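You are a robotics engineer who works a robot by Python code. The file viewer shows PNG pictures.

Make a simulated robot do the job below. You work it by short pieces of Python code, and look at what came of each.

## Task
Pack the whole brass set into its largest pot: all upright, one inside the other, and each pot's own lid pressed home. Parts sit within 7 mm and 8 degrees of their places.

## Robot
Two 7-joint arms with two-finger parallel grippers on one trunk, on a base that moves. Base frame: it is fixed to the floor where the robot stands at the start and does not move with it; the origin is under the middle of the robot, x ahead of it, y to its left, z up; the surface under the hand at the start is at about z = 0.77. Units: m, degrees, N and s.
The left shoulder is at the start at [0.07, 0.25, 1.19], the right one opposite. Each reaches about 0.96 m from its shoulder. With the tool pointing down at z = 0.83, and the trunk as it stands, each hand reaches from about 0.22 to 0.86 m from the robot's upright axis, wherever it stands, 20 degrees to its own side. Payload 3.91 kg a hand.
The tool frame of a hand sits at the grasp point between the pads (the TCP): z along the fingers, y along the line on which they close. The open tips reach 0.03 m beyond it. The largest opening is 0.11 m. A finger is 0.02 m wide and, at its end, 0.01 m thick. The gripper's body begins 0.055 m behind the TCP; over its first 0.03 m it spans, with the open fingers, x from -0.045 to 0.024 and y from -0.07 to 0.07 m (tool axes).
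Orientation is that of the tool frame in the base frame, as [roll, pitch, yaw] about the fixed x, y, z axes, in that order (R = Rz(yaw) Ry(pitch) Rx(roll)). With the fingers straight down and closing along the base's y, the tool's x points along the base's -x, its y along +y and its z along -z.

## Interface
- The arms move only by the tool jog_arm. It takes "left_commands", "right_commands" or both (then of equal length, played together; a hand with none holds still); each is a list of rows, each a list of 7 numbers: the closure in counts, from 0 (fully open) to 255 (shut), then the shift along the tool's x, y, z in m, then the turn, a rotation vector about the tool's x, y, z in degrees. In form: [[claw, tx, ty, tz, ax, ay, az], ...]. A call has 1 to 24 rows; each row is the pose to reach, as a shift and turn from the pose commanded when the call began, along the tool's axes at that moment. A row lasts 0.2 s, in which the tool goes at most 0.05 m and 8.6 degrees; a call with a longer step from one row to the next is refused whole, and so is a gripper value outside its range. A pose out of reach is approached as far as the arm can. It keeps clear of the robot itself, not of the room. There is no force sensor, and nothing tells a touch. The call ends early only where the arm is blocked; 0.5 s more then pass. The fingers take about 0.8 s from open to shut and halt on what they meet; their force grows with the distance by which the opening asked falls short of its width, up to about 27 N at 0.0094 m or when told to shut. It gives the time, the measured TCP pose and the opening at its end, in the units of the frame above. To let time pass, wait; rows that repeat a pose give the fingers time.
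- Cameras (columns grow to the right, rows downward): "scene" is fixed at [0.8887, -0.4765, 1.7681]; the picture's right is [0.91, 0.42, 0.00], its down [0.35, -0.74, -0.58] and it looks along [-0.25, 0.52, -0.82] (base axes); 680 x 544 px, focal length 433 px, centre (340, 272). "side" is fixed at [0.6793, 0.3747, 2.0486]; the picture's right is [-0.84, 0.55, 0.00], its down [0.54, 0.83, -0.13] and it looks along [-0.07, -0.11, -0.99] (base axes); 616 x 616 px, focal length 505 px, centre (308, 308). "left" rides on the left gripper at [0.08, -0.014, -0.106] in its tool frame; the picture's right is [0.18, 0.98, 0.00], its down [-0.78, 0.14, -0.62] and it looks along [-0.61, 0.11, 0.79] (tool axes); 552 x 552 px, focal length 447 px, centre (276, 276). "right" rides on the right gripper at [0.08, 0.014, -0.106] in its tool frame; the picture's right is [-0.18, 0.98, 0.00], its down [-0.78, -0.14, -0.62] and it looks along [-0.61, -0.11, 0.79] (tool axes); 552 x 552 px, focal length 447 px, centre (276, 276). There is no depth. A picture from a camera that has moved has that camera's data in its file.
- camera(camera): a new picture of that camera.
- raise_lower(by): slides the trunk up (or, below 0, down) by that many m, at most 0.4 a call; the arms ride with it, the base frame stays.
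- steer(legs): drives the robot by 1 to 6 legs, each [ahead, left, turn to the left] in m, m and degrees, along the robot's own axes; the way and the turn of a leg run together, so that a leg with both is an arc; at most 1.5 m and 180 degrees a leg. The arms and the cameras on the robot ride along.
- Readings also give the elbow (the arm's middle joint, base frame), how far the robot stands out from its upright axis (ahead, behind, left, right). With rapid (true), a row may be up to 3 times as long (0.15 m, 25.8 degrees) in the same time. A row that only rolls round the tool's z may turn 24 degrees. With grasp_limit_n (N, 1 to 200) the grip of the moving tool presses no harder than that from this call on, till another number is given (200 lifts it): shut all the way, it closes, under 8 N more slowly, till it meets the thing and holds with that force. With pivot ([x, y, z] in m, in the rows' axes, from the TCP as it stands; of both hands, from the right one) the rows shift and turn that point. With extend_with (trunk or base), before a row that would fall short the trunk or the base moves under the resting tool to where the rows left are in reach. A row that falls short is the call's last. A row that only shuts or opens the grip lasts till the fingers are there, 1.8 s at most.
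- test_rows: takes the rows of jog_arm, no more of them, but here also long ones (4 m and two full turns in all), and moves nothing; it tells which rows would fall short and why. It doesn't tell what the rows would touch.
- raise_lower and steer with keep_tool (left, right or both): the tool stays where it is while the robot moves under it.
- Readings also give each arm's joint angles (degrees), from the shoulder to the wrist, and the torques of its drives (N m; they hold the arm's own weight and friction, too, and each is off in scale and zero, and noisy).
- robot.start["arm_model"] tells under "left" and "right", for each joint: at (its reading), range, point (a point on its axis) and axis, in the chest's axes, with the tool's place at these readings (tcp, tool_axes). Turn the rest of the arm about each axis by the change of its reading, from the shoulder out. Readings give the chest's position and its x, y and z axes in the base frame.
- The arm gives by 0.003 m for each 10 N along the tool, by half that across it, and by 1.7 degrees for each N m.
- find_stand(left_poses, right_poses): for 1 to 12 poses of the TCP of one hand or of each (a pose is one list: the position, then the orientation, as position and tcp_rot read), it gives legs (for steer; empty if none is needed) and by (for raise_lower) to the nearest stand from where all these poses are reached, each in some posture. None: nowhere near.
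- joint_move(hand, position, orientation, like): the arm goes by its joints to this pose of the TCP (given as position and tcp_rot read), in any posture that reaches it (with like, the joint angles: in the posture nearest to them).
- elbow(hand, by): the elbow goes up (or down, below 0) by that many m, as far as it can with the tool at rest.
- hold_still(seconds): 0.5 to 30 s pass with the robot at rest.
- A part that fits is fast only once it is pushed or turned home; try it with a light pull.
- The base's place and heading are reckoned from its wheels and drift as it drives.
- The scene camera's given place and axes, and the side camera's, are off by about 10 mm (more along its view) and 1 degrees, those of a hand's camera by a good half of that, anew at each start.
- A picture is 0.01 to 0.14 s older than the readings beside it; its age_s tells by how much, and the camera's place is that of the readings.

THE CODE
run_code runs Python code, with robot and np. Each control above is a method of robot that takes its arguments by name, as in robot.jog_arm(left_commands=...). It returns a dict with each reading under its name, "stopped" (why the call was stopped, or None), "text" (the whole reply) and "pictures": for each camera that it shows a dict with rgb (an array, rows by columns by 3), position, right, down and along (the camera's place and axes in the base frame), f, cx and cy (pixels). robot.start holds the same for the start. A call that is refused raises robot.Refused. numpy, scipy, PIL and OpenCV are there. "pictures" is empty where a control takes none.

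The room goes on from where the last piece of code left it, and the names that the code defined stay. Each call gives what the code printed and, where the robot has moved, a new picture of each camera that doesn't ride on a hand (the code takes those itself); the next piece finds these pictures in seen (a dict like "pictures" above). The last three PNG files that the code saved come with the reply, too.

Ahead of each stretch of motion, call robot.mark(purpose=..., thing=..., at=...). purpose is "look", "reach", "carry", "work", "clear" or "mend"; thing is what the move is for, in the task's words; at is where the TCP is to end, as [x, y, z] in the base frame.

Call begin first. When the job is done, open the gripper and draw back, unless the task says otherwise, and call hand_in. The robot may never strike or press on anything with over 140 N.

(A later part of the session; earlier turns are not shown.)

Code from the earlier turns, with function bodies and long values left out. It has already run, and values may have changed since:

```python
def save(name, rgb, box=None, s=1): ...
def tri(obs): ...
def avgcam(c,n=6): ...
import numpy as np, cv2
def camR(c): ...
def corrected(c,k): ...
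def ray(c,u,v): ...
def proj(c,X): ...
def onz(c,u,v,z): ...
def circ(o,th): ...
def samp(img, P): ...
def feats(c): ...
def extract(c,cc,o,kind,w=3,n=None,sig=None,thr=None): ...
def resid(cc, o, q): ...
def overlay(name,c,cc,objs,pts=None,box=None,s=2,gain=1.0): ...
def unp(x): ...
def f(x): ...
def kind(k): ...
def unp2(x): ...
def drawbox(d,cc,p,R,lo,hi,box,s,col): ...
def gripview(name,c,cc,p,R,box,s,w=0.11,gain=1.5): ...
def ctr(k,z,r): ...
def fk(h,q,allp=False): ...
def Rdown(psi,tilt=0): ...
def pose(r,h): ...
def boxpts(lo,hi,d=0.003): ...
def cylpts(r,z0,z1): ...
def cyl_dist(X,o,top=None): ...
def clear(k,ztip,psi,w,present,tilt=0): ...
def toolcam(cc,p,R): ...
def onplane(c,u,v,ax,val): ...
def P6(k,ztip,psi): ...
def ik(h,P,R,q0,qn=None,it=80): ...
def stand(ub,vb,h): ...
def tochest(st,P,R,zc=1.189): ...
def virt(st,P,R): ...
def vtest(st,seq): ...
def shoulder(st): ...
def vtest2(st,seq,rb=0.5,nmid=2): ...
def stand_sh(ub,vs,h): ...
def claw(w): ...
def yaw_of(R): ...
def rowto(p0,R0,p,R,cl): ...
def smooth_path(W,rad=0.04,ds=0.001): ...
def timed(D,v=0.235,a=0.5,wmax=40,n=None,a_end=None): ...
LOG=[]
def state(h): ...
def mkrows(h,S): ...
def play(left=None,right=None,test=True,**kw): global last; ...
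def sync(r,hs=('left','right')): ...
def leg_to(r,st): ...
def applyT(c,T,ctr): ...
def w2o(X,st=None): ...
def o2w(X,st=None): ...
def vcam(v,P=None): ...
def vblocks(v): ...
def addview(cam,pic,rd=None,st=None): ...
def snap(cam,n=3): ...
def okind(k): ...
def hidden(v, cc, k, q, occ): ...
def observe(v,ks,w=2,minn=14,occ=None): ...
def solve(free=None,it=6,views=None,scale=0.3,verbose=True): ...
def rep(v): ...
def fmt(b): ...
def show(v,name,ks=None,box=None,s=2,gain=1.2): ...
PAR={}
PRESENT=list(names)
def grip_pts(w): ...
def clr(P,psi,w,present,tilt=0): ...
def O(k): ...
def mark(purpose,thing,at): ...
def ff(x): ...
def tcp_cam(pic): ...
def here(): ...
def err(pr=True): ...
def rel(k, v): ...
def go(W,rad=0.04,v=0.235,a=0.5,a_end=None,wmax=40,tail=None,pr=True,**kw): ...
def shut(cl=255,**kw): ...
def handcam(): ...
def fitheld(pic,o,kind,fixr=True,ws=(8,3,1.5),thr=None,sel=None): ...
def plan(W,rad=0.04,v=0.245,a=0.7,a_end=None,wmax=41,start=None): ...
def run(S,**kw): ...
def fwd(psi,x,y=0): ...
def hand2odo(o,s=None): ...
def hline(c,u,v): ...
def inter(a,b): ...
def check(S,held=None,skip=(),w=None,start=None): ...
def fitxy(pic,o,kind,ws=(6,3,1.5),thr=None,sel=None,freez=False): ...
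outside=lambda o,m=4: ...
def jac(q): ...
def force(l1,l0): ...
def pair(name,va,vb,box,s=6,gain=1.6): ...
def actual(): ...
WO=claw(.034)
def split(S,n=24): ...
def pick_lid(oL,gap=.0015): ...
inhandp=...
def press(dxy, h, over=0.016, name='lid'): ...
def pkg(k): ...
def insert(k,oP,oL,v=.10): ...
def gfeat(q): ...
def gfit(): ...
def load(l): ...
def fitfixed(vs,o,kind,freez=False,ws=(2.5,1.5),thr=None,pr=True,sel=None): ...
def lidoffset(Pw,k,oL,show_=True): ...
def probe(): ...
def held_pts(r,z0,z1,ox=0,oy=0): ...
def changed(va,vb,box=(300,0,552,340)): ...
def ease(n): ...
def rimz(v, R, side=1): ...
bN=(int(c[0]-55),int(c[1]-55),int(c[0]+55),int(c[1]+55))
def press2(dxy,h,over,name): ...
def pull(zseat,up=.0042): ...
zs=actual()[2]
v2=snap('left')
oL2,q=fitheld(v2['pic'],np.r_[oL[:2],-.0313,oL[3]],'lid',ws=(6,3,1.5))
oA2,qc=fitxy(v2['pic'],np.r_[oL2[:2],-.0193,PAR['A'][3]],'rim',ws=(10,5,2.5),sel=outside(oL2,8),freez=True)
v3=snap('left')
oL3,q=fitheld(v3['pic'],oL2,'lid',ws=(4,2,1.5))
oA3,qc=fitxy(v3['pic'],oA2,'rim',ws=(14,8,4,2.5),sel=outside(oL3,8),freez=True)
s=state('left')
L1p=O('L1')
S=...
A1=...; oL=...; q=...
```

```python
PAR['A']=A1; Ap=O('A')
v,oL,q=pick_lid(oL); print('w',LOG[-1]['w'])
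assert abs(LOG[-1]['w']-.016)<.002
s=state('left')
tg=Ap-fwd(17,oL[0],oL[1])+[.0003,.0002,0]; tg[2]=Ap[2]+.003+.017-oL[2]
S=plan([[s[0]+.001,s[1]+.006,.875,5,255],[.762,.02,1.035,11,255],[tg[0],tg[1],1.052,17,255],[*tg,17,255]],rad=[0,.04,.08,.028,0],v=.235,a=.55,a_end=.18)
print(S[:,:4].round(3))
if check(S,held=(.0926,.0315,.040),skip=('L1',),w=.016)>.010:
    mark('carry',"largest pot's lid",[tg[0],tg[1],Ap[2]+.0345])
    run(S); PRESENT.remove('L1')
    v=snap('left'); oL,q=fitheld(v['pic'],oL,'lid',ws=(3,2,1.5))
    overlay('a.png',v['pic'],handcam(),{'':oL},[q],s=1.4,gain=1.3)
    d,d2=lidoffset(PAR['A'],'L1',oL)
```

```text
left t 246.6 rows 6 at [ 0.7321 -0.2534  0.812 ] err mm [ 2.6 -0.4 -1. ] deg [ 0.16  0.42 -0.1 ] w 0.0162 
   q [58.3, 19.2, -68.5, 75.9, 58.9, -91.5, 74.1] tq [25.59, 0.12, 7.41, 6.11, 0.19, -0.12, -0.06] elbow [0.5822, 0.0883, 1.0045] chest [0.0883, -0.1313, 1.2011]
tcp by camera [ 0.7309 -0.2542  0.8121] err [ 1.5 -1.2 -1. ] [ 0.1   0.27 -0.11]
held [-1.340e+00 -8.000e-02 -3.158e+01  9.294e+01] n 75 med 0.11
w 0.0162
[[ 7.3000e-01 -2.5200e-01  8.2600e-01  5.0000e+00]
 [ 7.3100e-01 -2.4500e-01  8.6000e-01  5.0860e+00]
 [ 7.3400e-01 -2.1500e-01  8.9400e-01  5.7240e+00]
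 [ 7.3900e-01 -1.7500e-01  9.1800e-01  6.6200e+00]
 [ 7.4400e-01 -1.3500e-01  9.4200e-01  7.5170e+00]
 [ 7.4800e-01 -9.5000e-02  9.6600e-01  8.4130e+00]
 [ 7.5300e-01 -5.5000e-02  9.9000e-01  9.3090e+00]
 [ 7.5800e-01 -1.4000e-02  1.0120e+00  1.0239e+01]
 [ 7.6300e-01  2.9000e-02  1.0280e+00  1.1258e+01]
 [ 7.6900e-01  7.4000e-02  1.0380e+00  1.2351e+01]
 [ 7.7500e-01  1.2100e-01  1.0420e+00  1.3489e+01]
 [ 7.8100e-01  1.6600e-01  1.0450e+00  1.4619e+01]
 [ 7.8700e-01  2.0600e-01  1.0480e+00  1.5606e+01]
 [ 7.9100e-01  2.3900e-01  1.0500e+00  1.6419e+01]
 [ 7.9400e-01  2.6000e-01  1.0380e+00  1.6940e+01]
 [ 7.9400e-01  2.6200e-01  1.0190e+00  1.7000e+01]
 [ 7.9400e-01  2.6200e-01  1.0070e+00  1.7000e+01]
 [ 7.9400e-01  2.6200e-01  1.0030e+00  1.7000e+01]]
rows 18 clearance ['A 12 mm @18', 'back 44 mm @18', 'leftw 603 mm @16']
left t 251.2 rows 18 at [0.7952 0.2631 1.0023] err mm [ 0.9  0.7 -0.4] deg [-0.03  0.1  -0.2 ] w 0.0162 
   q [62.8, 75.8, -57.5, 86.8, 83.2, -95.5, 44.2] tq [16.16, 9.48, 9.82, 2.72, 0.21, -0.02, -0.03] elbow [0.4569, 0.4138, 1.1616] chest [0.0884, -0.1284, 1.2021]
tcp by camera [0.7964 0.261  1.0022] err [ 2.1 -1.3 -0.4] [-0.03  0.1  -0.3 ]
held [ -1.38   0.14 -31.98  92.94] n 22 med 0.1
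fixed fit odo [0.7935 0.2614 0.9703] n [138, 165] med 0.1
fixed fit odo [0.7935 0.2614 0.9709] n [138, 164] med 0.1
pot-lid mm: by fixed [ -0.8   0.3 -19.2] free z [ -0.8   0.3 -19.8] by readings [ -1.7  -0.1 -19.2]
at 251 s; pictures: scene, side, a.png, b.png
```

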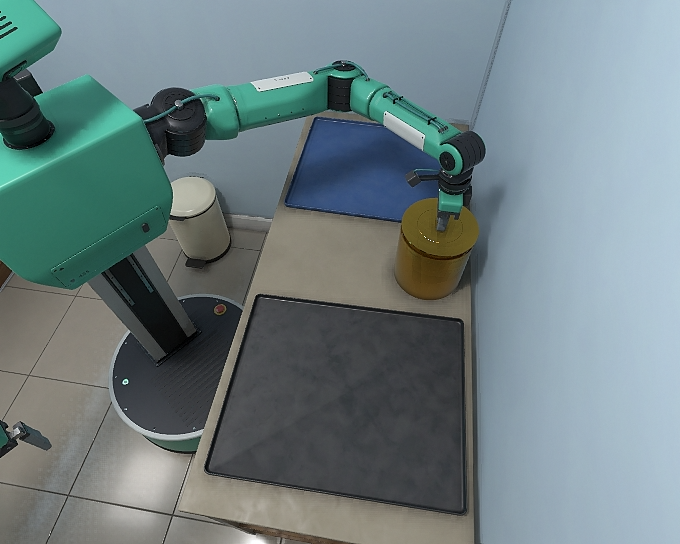

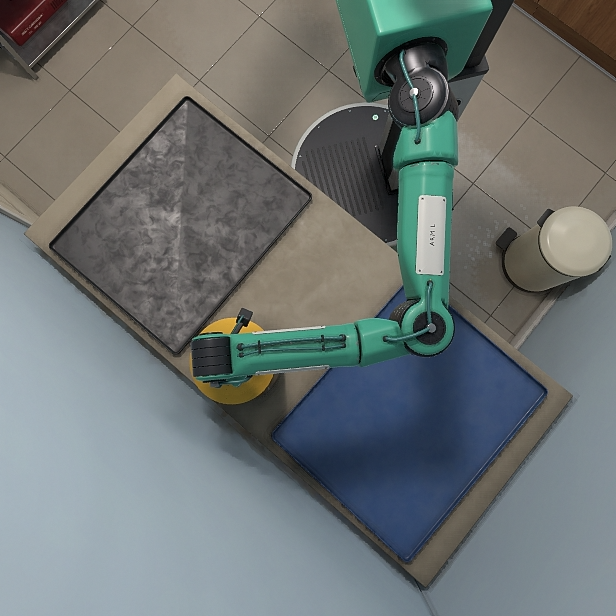

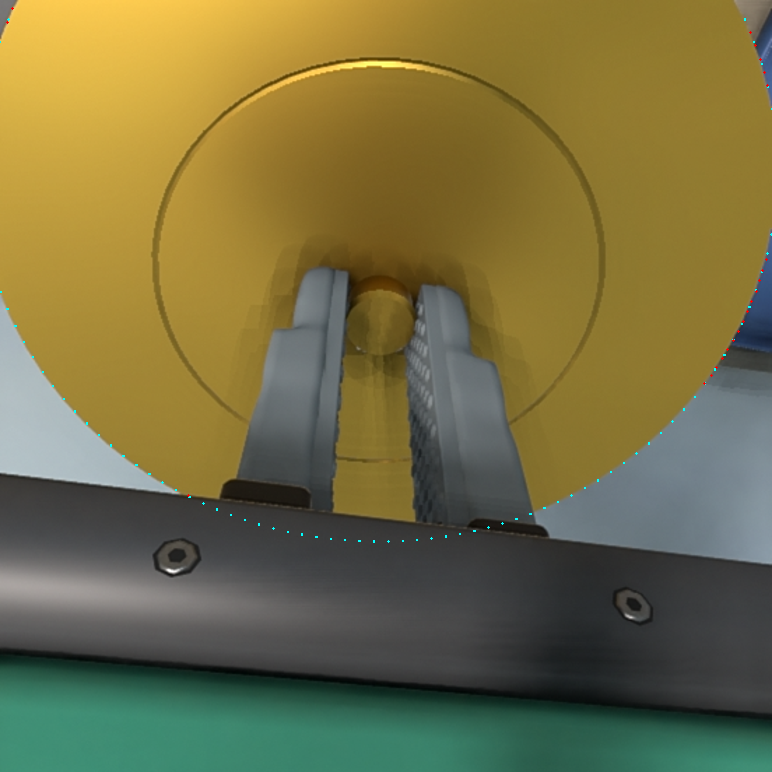

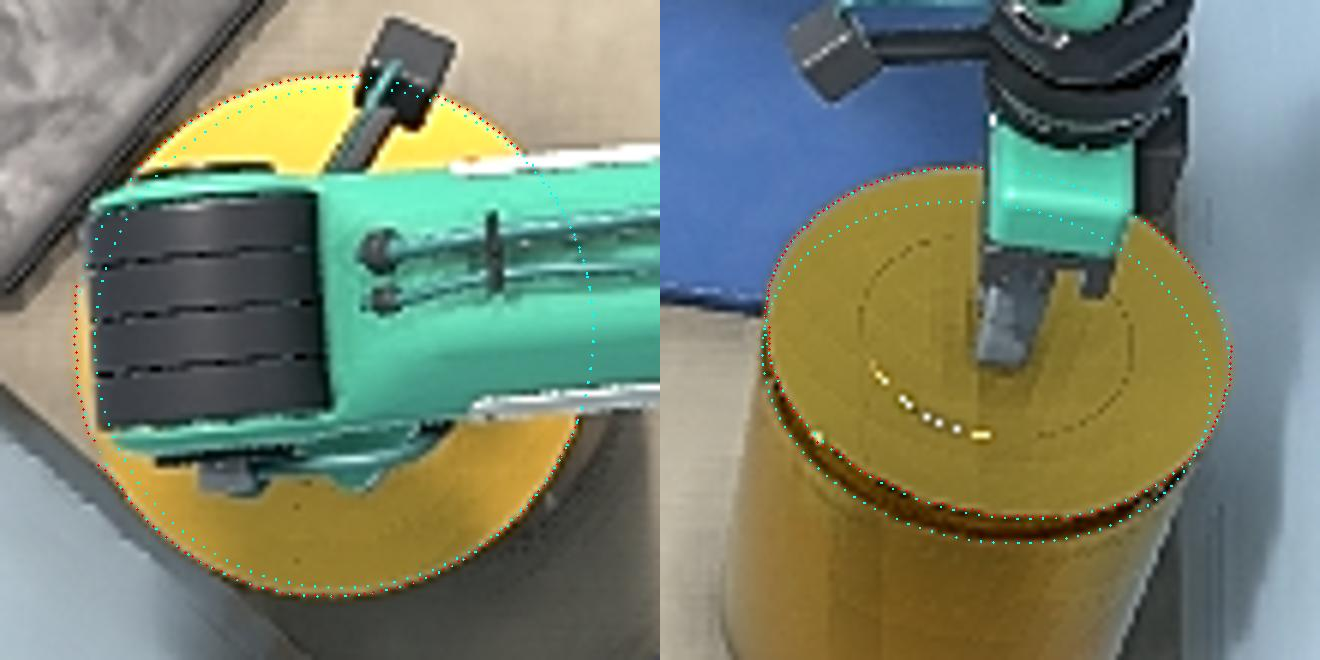

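```python
press2([-.0007,.0002],.0170,.033,"largest pot's lid")
zs=actual()[2]
v2=snap('left'); oL2,q=fitheld(v2['pic'],np.r_[oL[:2],-.0313,oL[3]],'lid',ws=(6,3,1.5))
d,d2=lidoffset(PAR['A'],'L1',oL2)
```

```text
left t 253.4 rows 10 at [0.7938 0.2626 0.9844] err mm [ 0.2  0.  31.7] deg [ 0.1  -1.01  0.1 ] w 0.0163 
   q [60.1, 75.6, -57.6, 86.1, 82.3, -91.9, 43.9] tq [-17.87, -5.27, -13.23, 2.88, 2.21, -0.13, 0.03] elbow [0.4542, 0.4158, 1.1557] chest [0.0817, -0.1317, 1.2036]
tcp by camera [0.7947 0.2621 0.9845] err [ 1.1 -0.5 31.8] [ 0.09 -1.09 -0.12]
load -65.5 actual [0.7942 0.2623 0.9844]
held [ -2.4    0.6  -31.22  92.94] n 17 med 0.09
fixed fit odo [0.7926 0.2618 0.9532] n [143, 135] med 0.1
fixed fit odo [0.7926 0.2617 0.9537] n [142, 135] med 0.1
pot-lid mm: by fixed [ 0.2 -0.1 -2.1] free z [ 0.1 -0.  -2.6] by readings [ 1.  -0.5 -2.1]
at 253 s; pictures: scene, side, b.png
```

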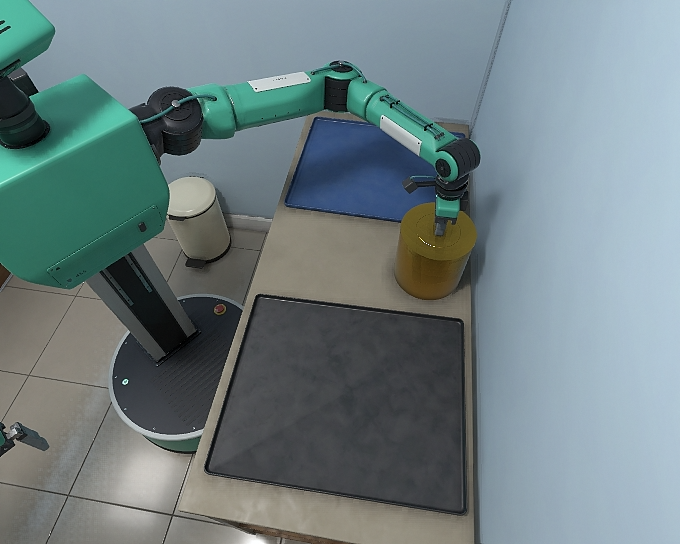

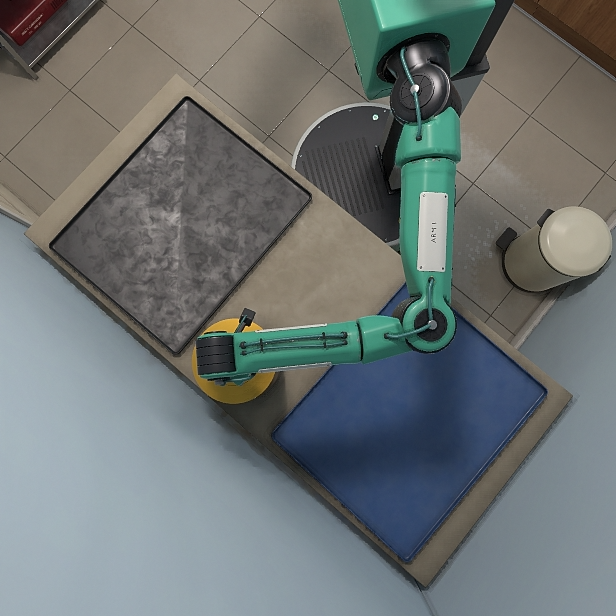

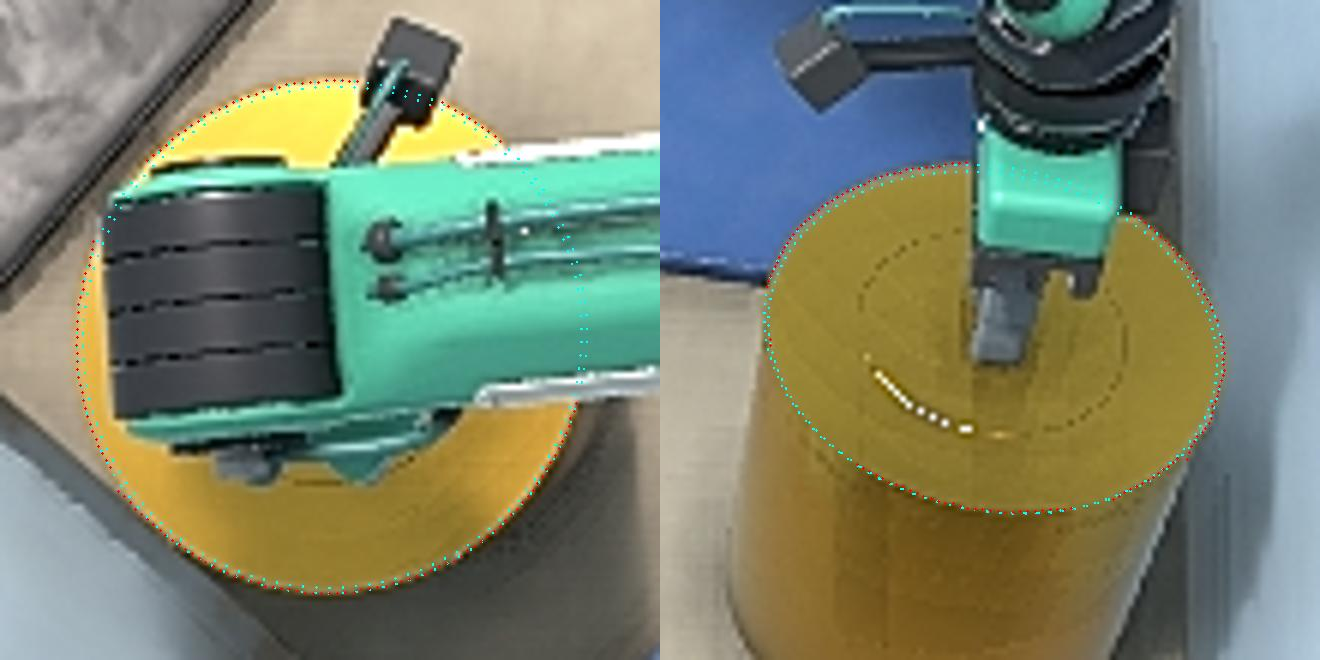

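```python
pull(zs,.0045)
v3=snap('left'); oL3,q=fitheld(v3['pic'],oL2,'lid',ws=(4,2,1.5))
d,d2=lidoffset(PAR['A'],'L1',oL3)
```

```text
left t 254.6 rows 5 at [0.7944 0.2634 0.9857] err mm [ 0.8  0.8 -3.2] deg [ 0.12 -0.07 -0.1 ] w 0.0163 
   q [60.4, 76.0, -57.1, 87.2, 82.7, -93.5, 44.6] tq [19.64, 11.55, 12.98, 2.9, 0.32, -0.18, -0.13] elbow [0.4539, 0.4157, 1.1567] chest [0.0902, -0.1282, 1.203]
tcp by camera [0.7954 0.2625 0.9839] err [ 1.8 -0.  -5.1] [ 0.04  0.06 -0.04]
load 10.1 actual [0.7949 0.263  0.9848] rise mm 0.34789696218862076
held [ -1.48   0.23 -31.26  92.94] n 21 med 0.13
fixed fit odo [0.7927 0.2617 0.9535] n [141, 132] med 0.1
fixed fit odo [0.7927 0.2617 0.9539] n [141, 133] med 0.1
pot-lid mm: by fixed [ 0.1 -0.1 -2.4] free z [ 0.   0.  -2.8] by readings [-0.7 -1.1 -2.4]
at 255 s; pictures: scene, side, b.png
```

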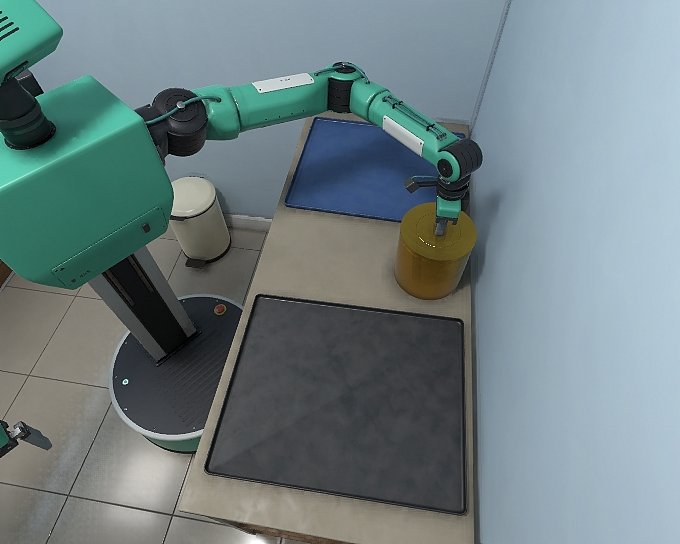

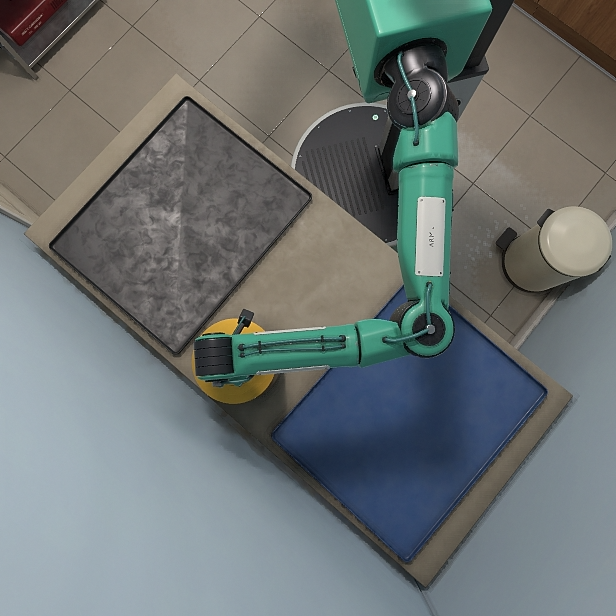

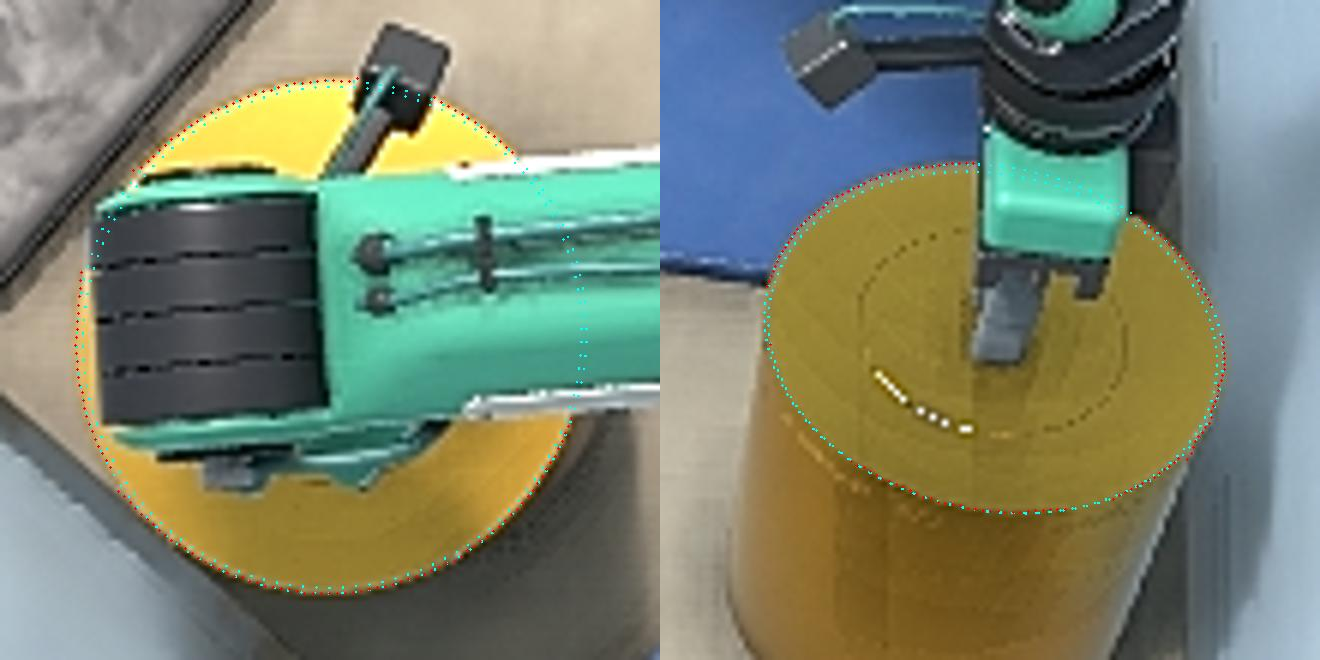

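```python
s=state('left'); end=[.62,.19,1.09]
mark('clear',"largest pot's lid",end)
shut(WO)
S=plan([[s[0],s[1],1.05,17,WO*.7],[*end,17,0]],rad=[0,.035,0],v=.22,a=.55,a_end=.35)
check(S[1:],start=S[0]); run(S)
fx=[snap('side'),snap('scene')]
Lw,Q=fitfixed(fx,np.r_[PAR['A'][:2],PAR['A'][2]+.003,PAR['L1'][3]],'lid',freez=True); print('lid - pot mm',((w2o(Lw)-O('A'))*1000).round(1))
save('a.png',np.clip(fx[1]['pic']['rgb']*1.4,0,255),box=(370,180,500,310),s=6)
v=snap('left'); save('b.png',np.clip(v['pic']['rgb']*1.2,0,255),s=1.4)
```

```text
left t 256.2 rows 1 at [0.7929 0.2628 0.9885] err mm [-0.7  0.2 -0.4] deg [ 0.1   0.03 -0.1 ] w 0.0344 
   q [60.6, 75.8, -57.0, 86.9, 82.8, -93.9, 44.4] tq [14.54, 10.13, 8.79, 2.72, 0.25, 0.08, -0.11] elbow [0.4524, 0.4153, 1.1566] chest [0.0884, -0.1289, 1.2052]
rows 7 clearance ['A 32 mm @1', 'back 71 mm @1', 'leftw 627 mm @1']
left t 258.2 rows 8 at [0.6206 0.188  1.09  ] err mm [ 0.6 -2.   0. ] deg [ 0.22 -0.04 -0.1 ] w 0.1078 
   q [70.6, 90.5, -56.9, 122.4, 97.5, -101.5, 68.3] tq [8.45, 5.54, 8.23, -0.18, 0.22, -0.11, -0.02] elbow [0.3756, 0.4595, 1.2084] chest [0.0879, -0.1291, 1.2001]
tcp by camera [0.6197 0.1896 1.0897] err [-0.3 -0.4 -0.3] [ 0.11  0.13 -0.1 ]
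fixed fit odo [0.7927 0.2618 0.9537] n [198, 172] med 0.1
lid - pot mm [-0.   0.1  2.6]
at 258 s; pictures: scene, side, a.png, b.png
```

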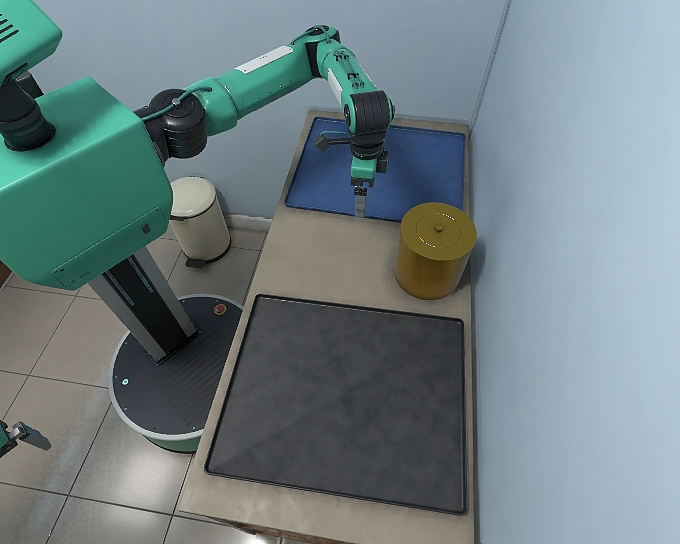

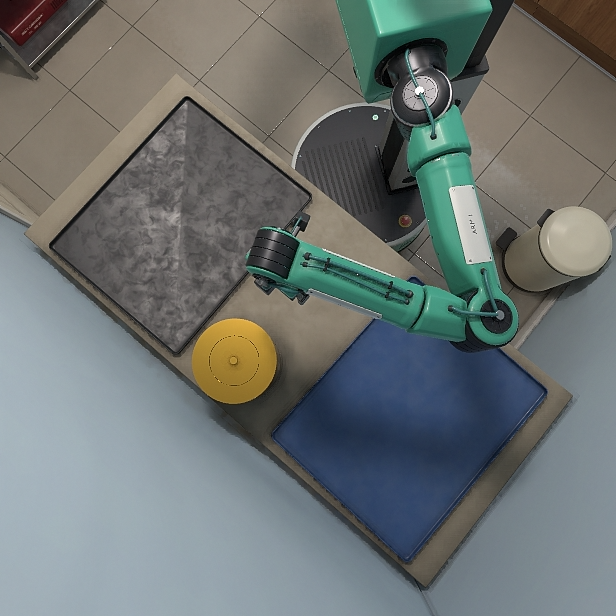

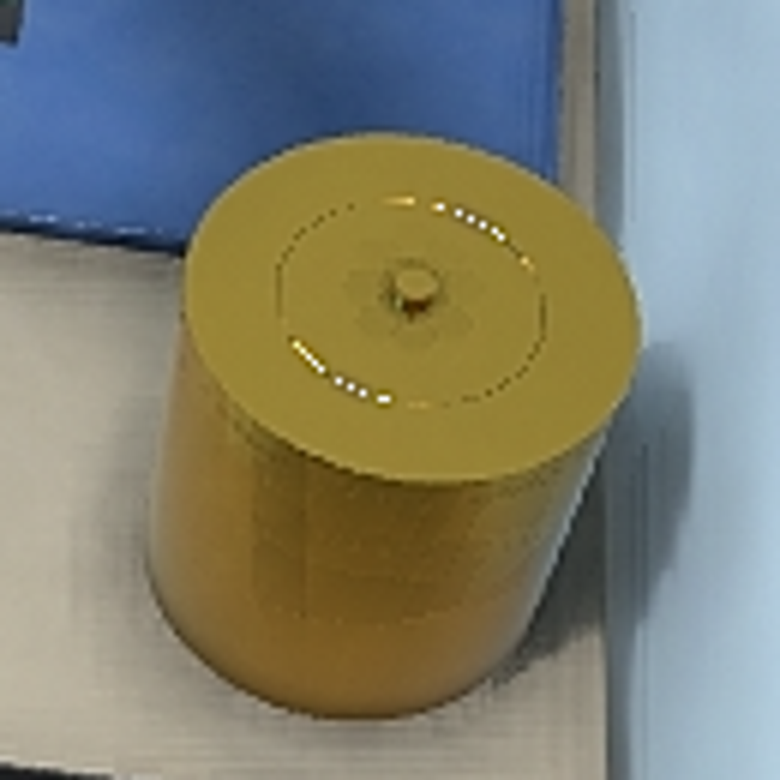

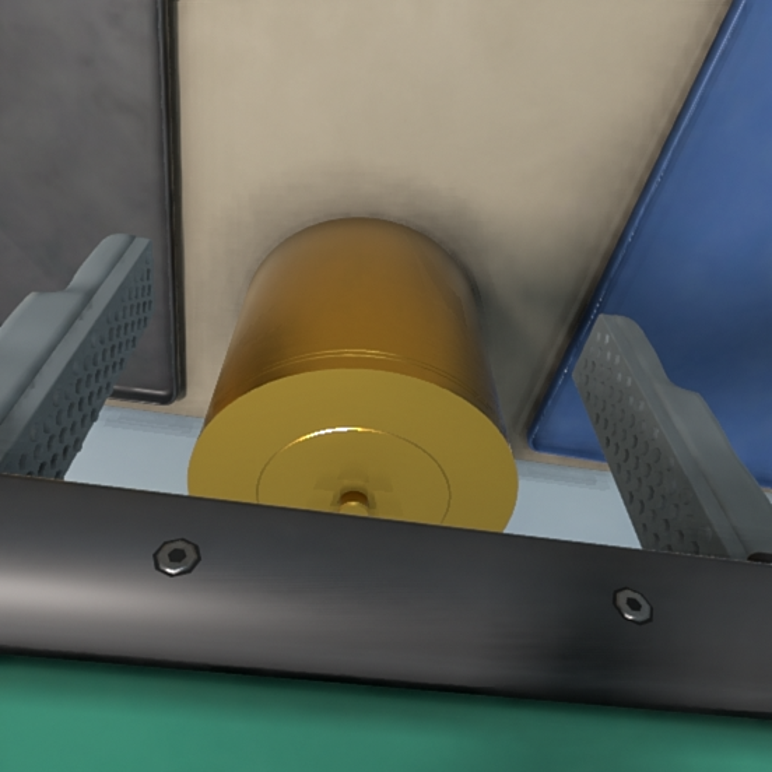

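Request:
hand_in()

```text
Handed in.
```

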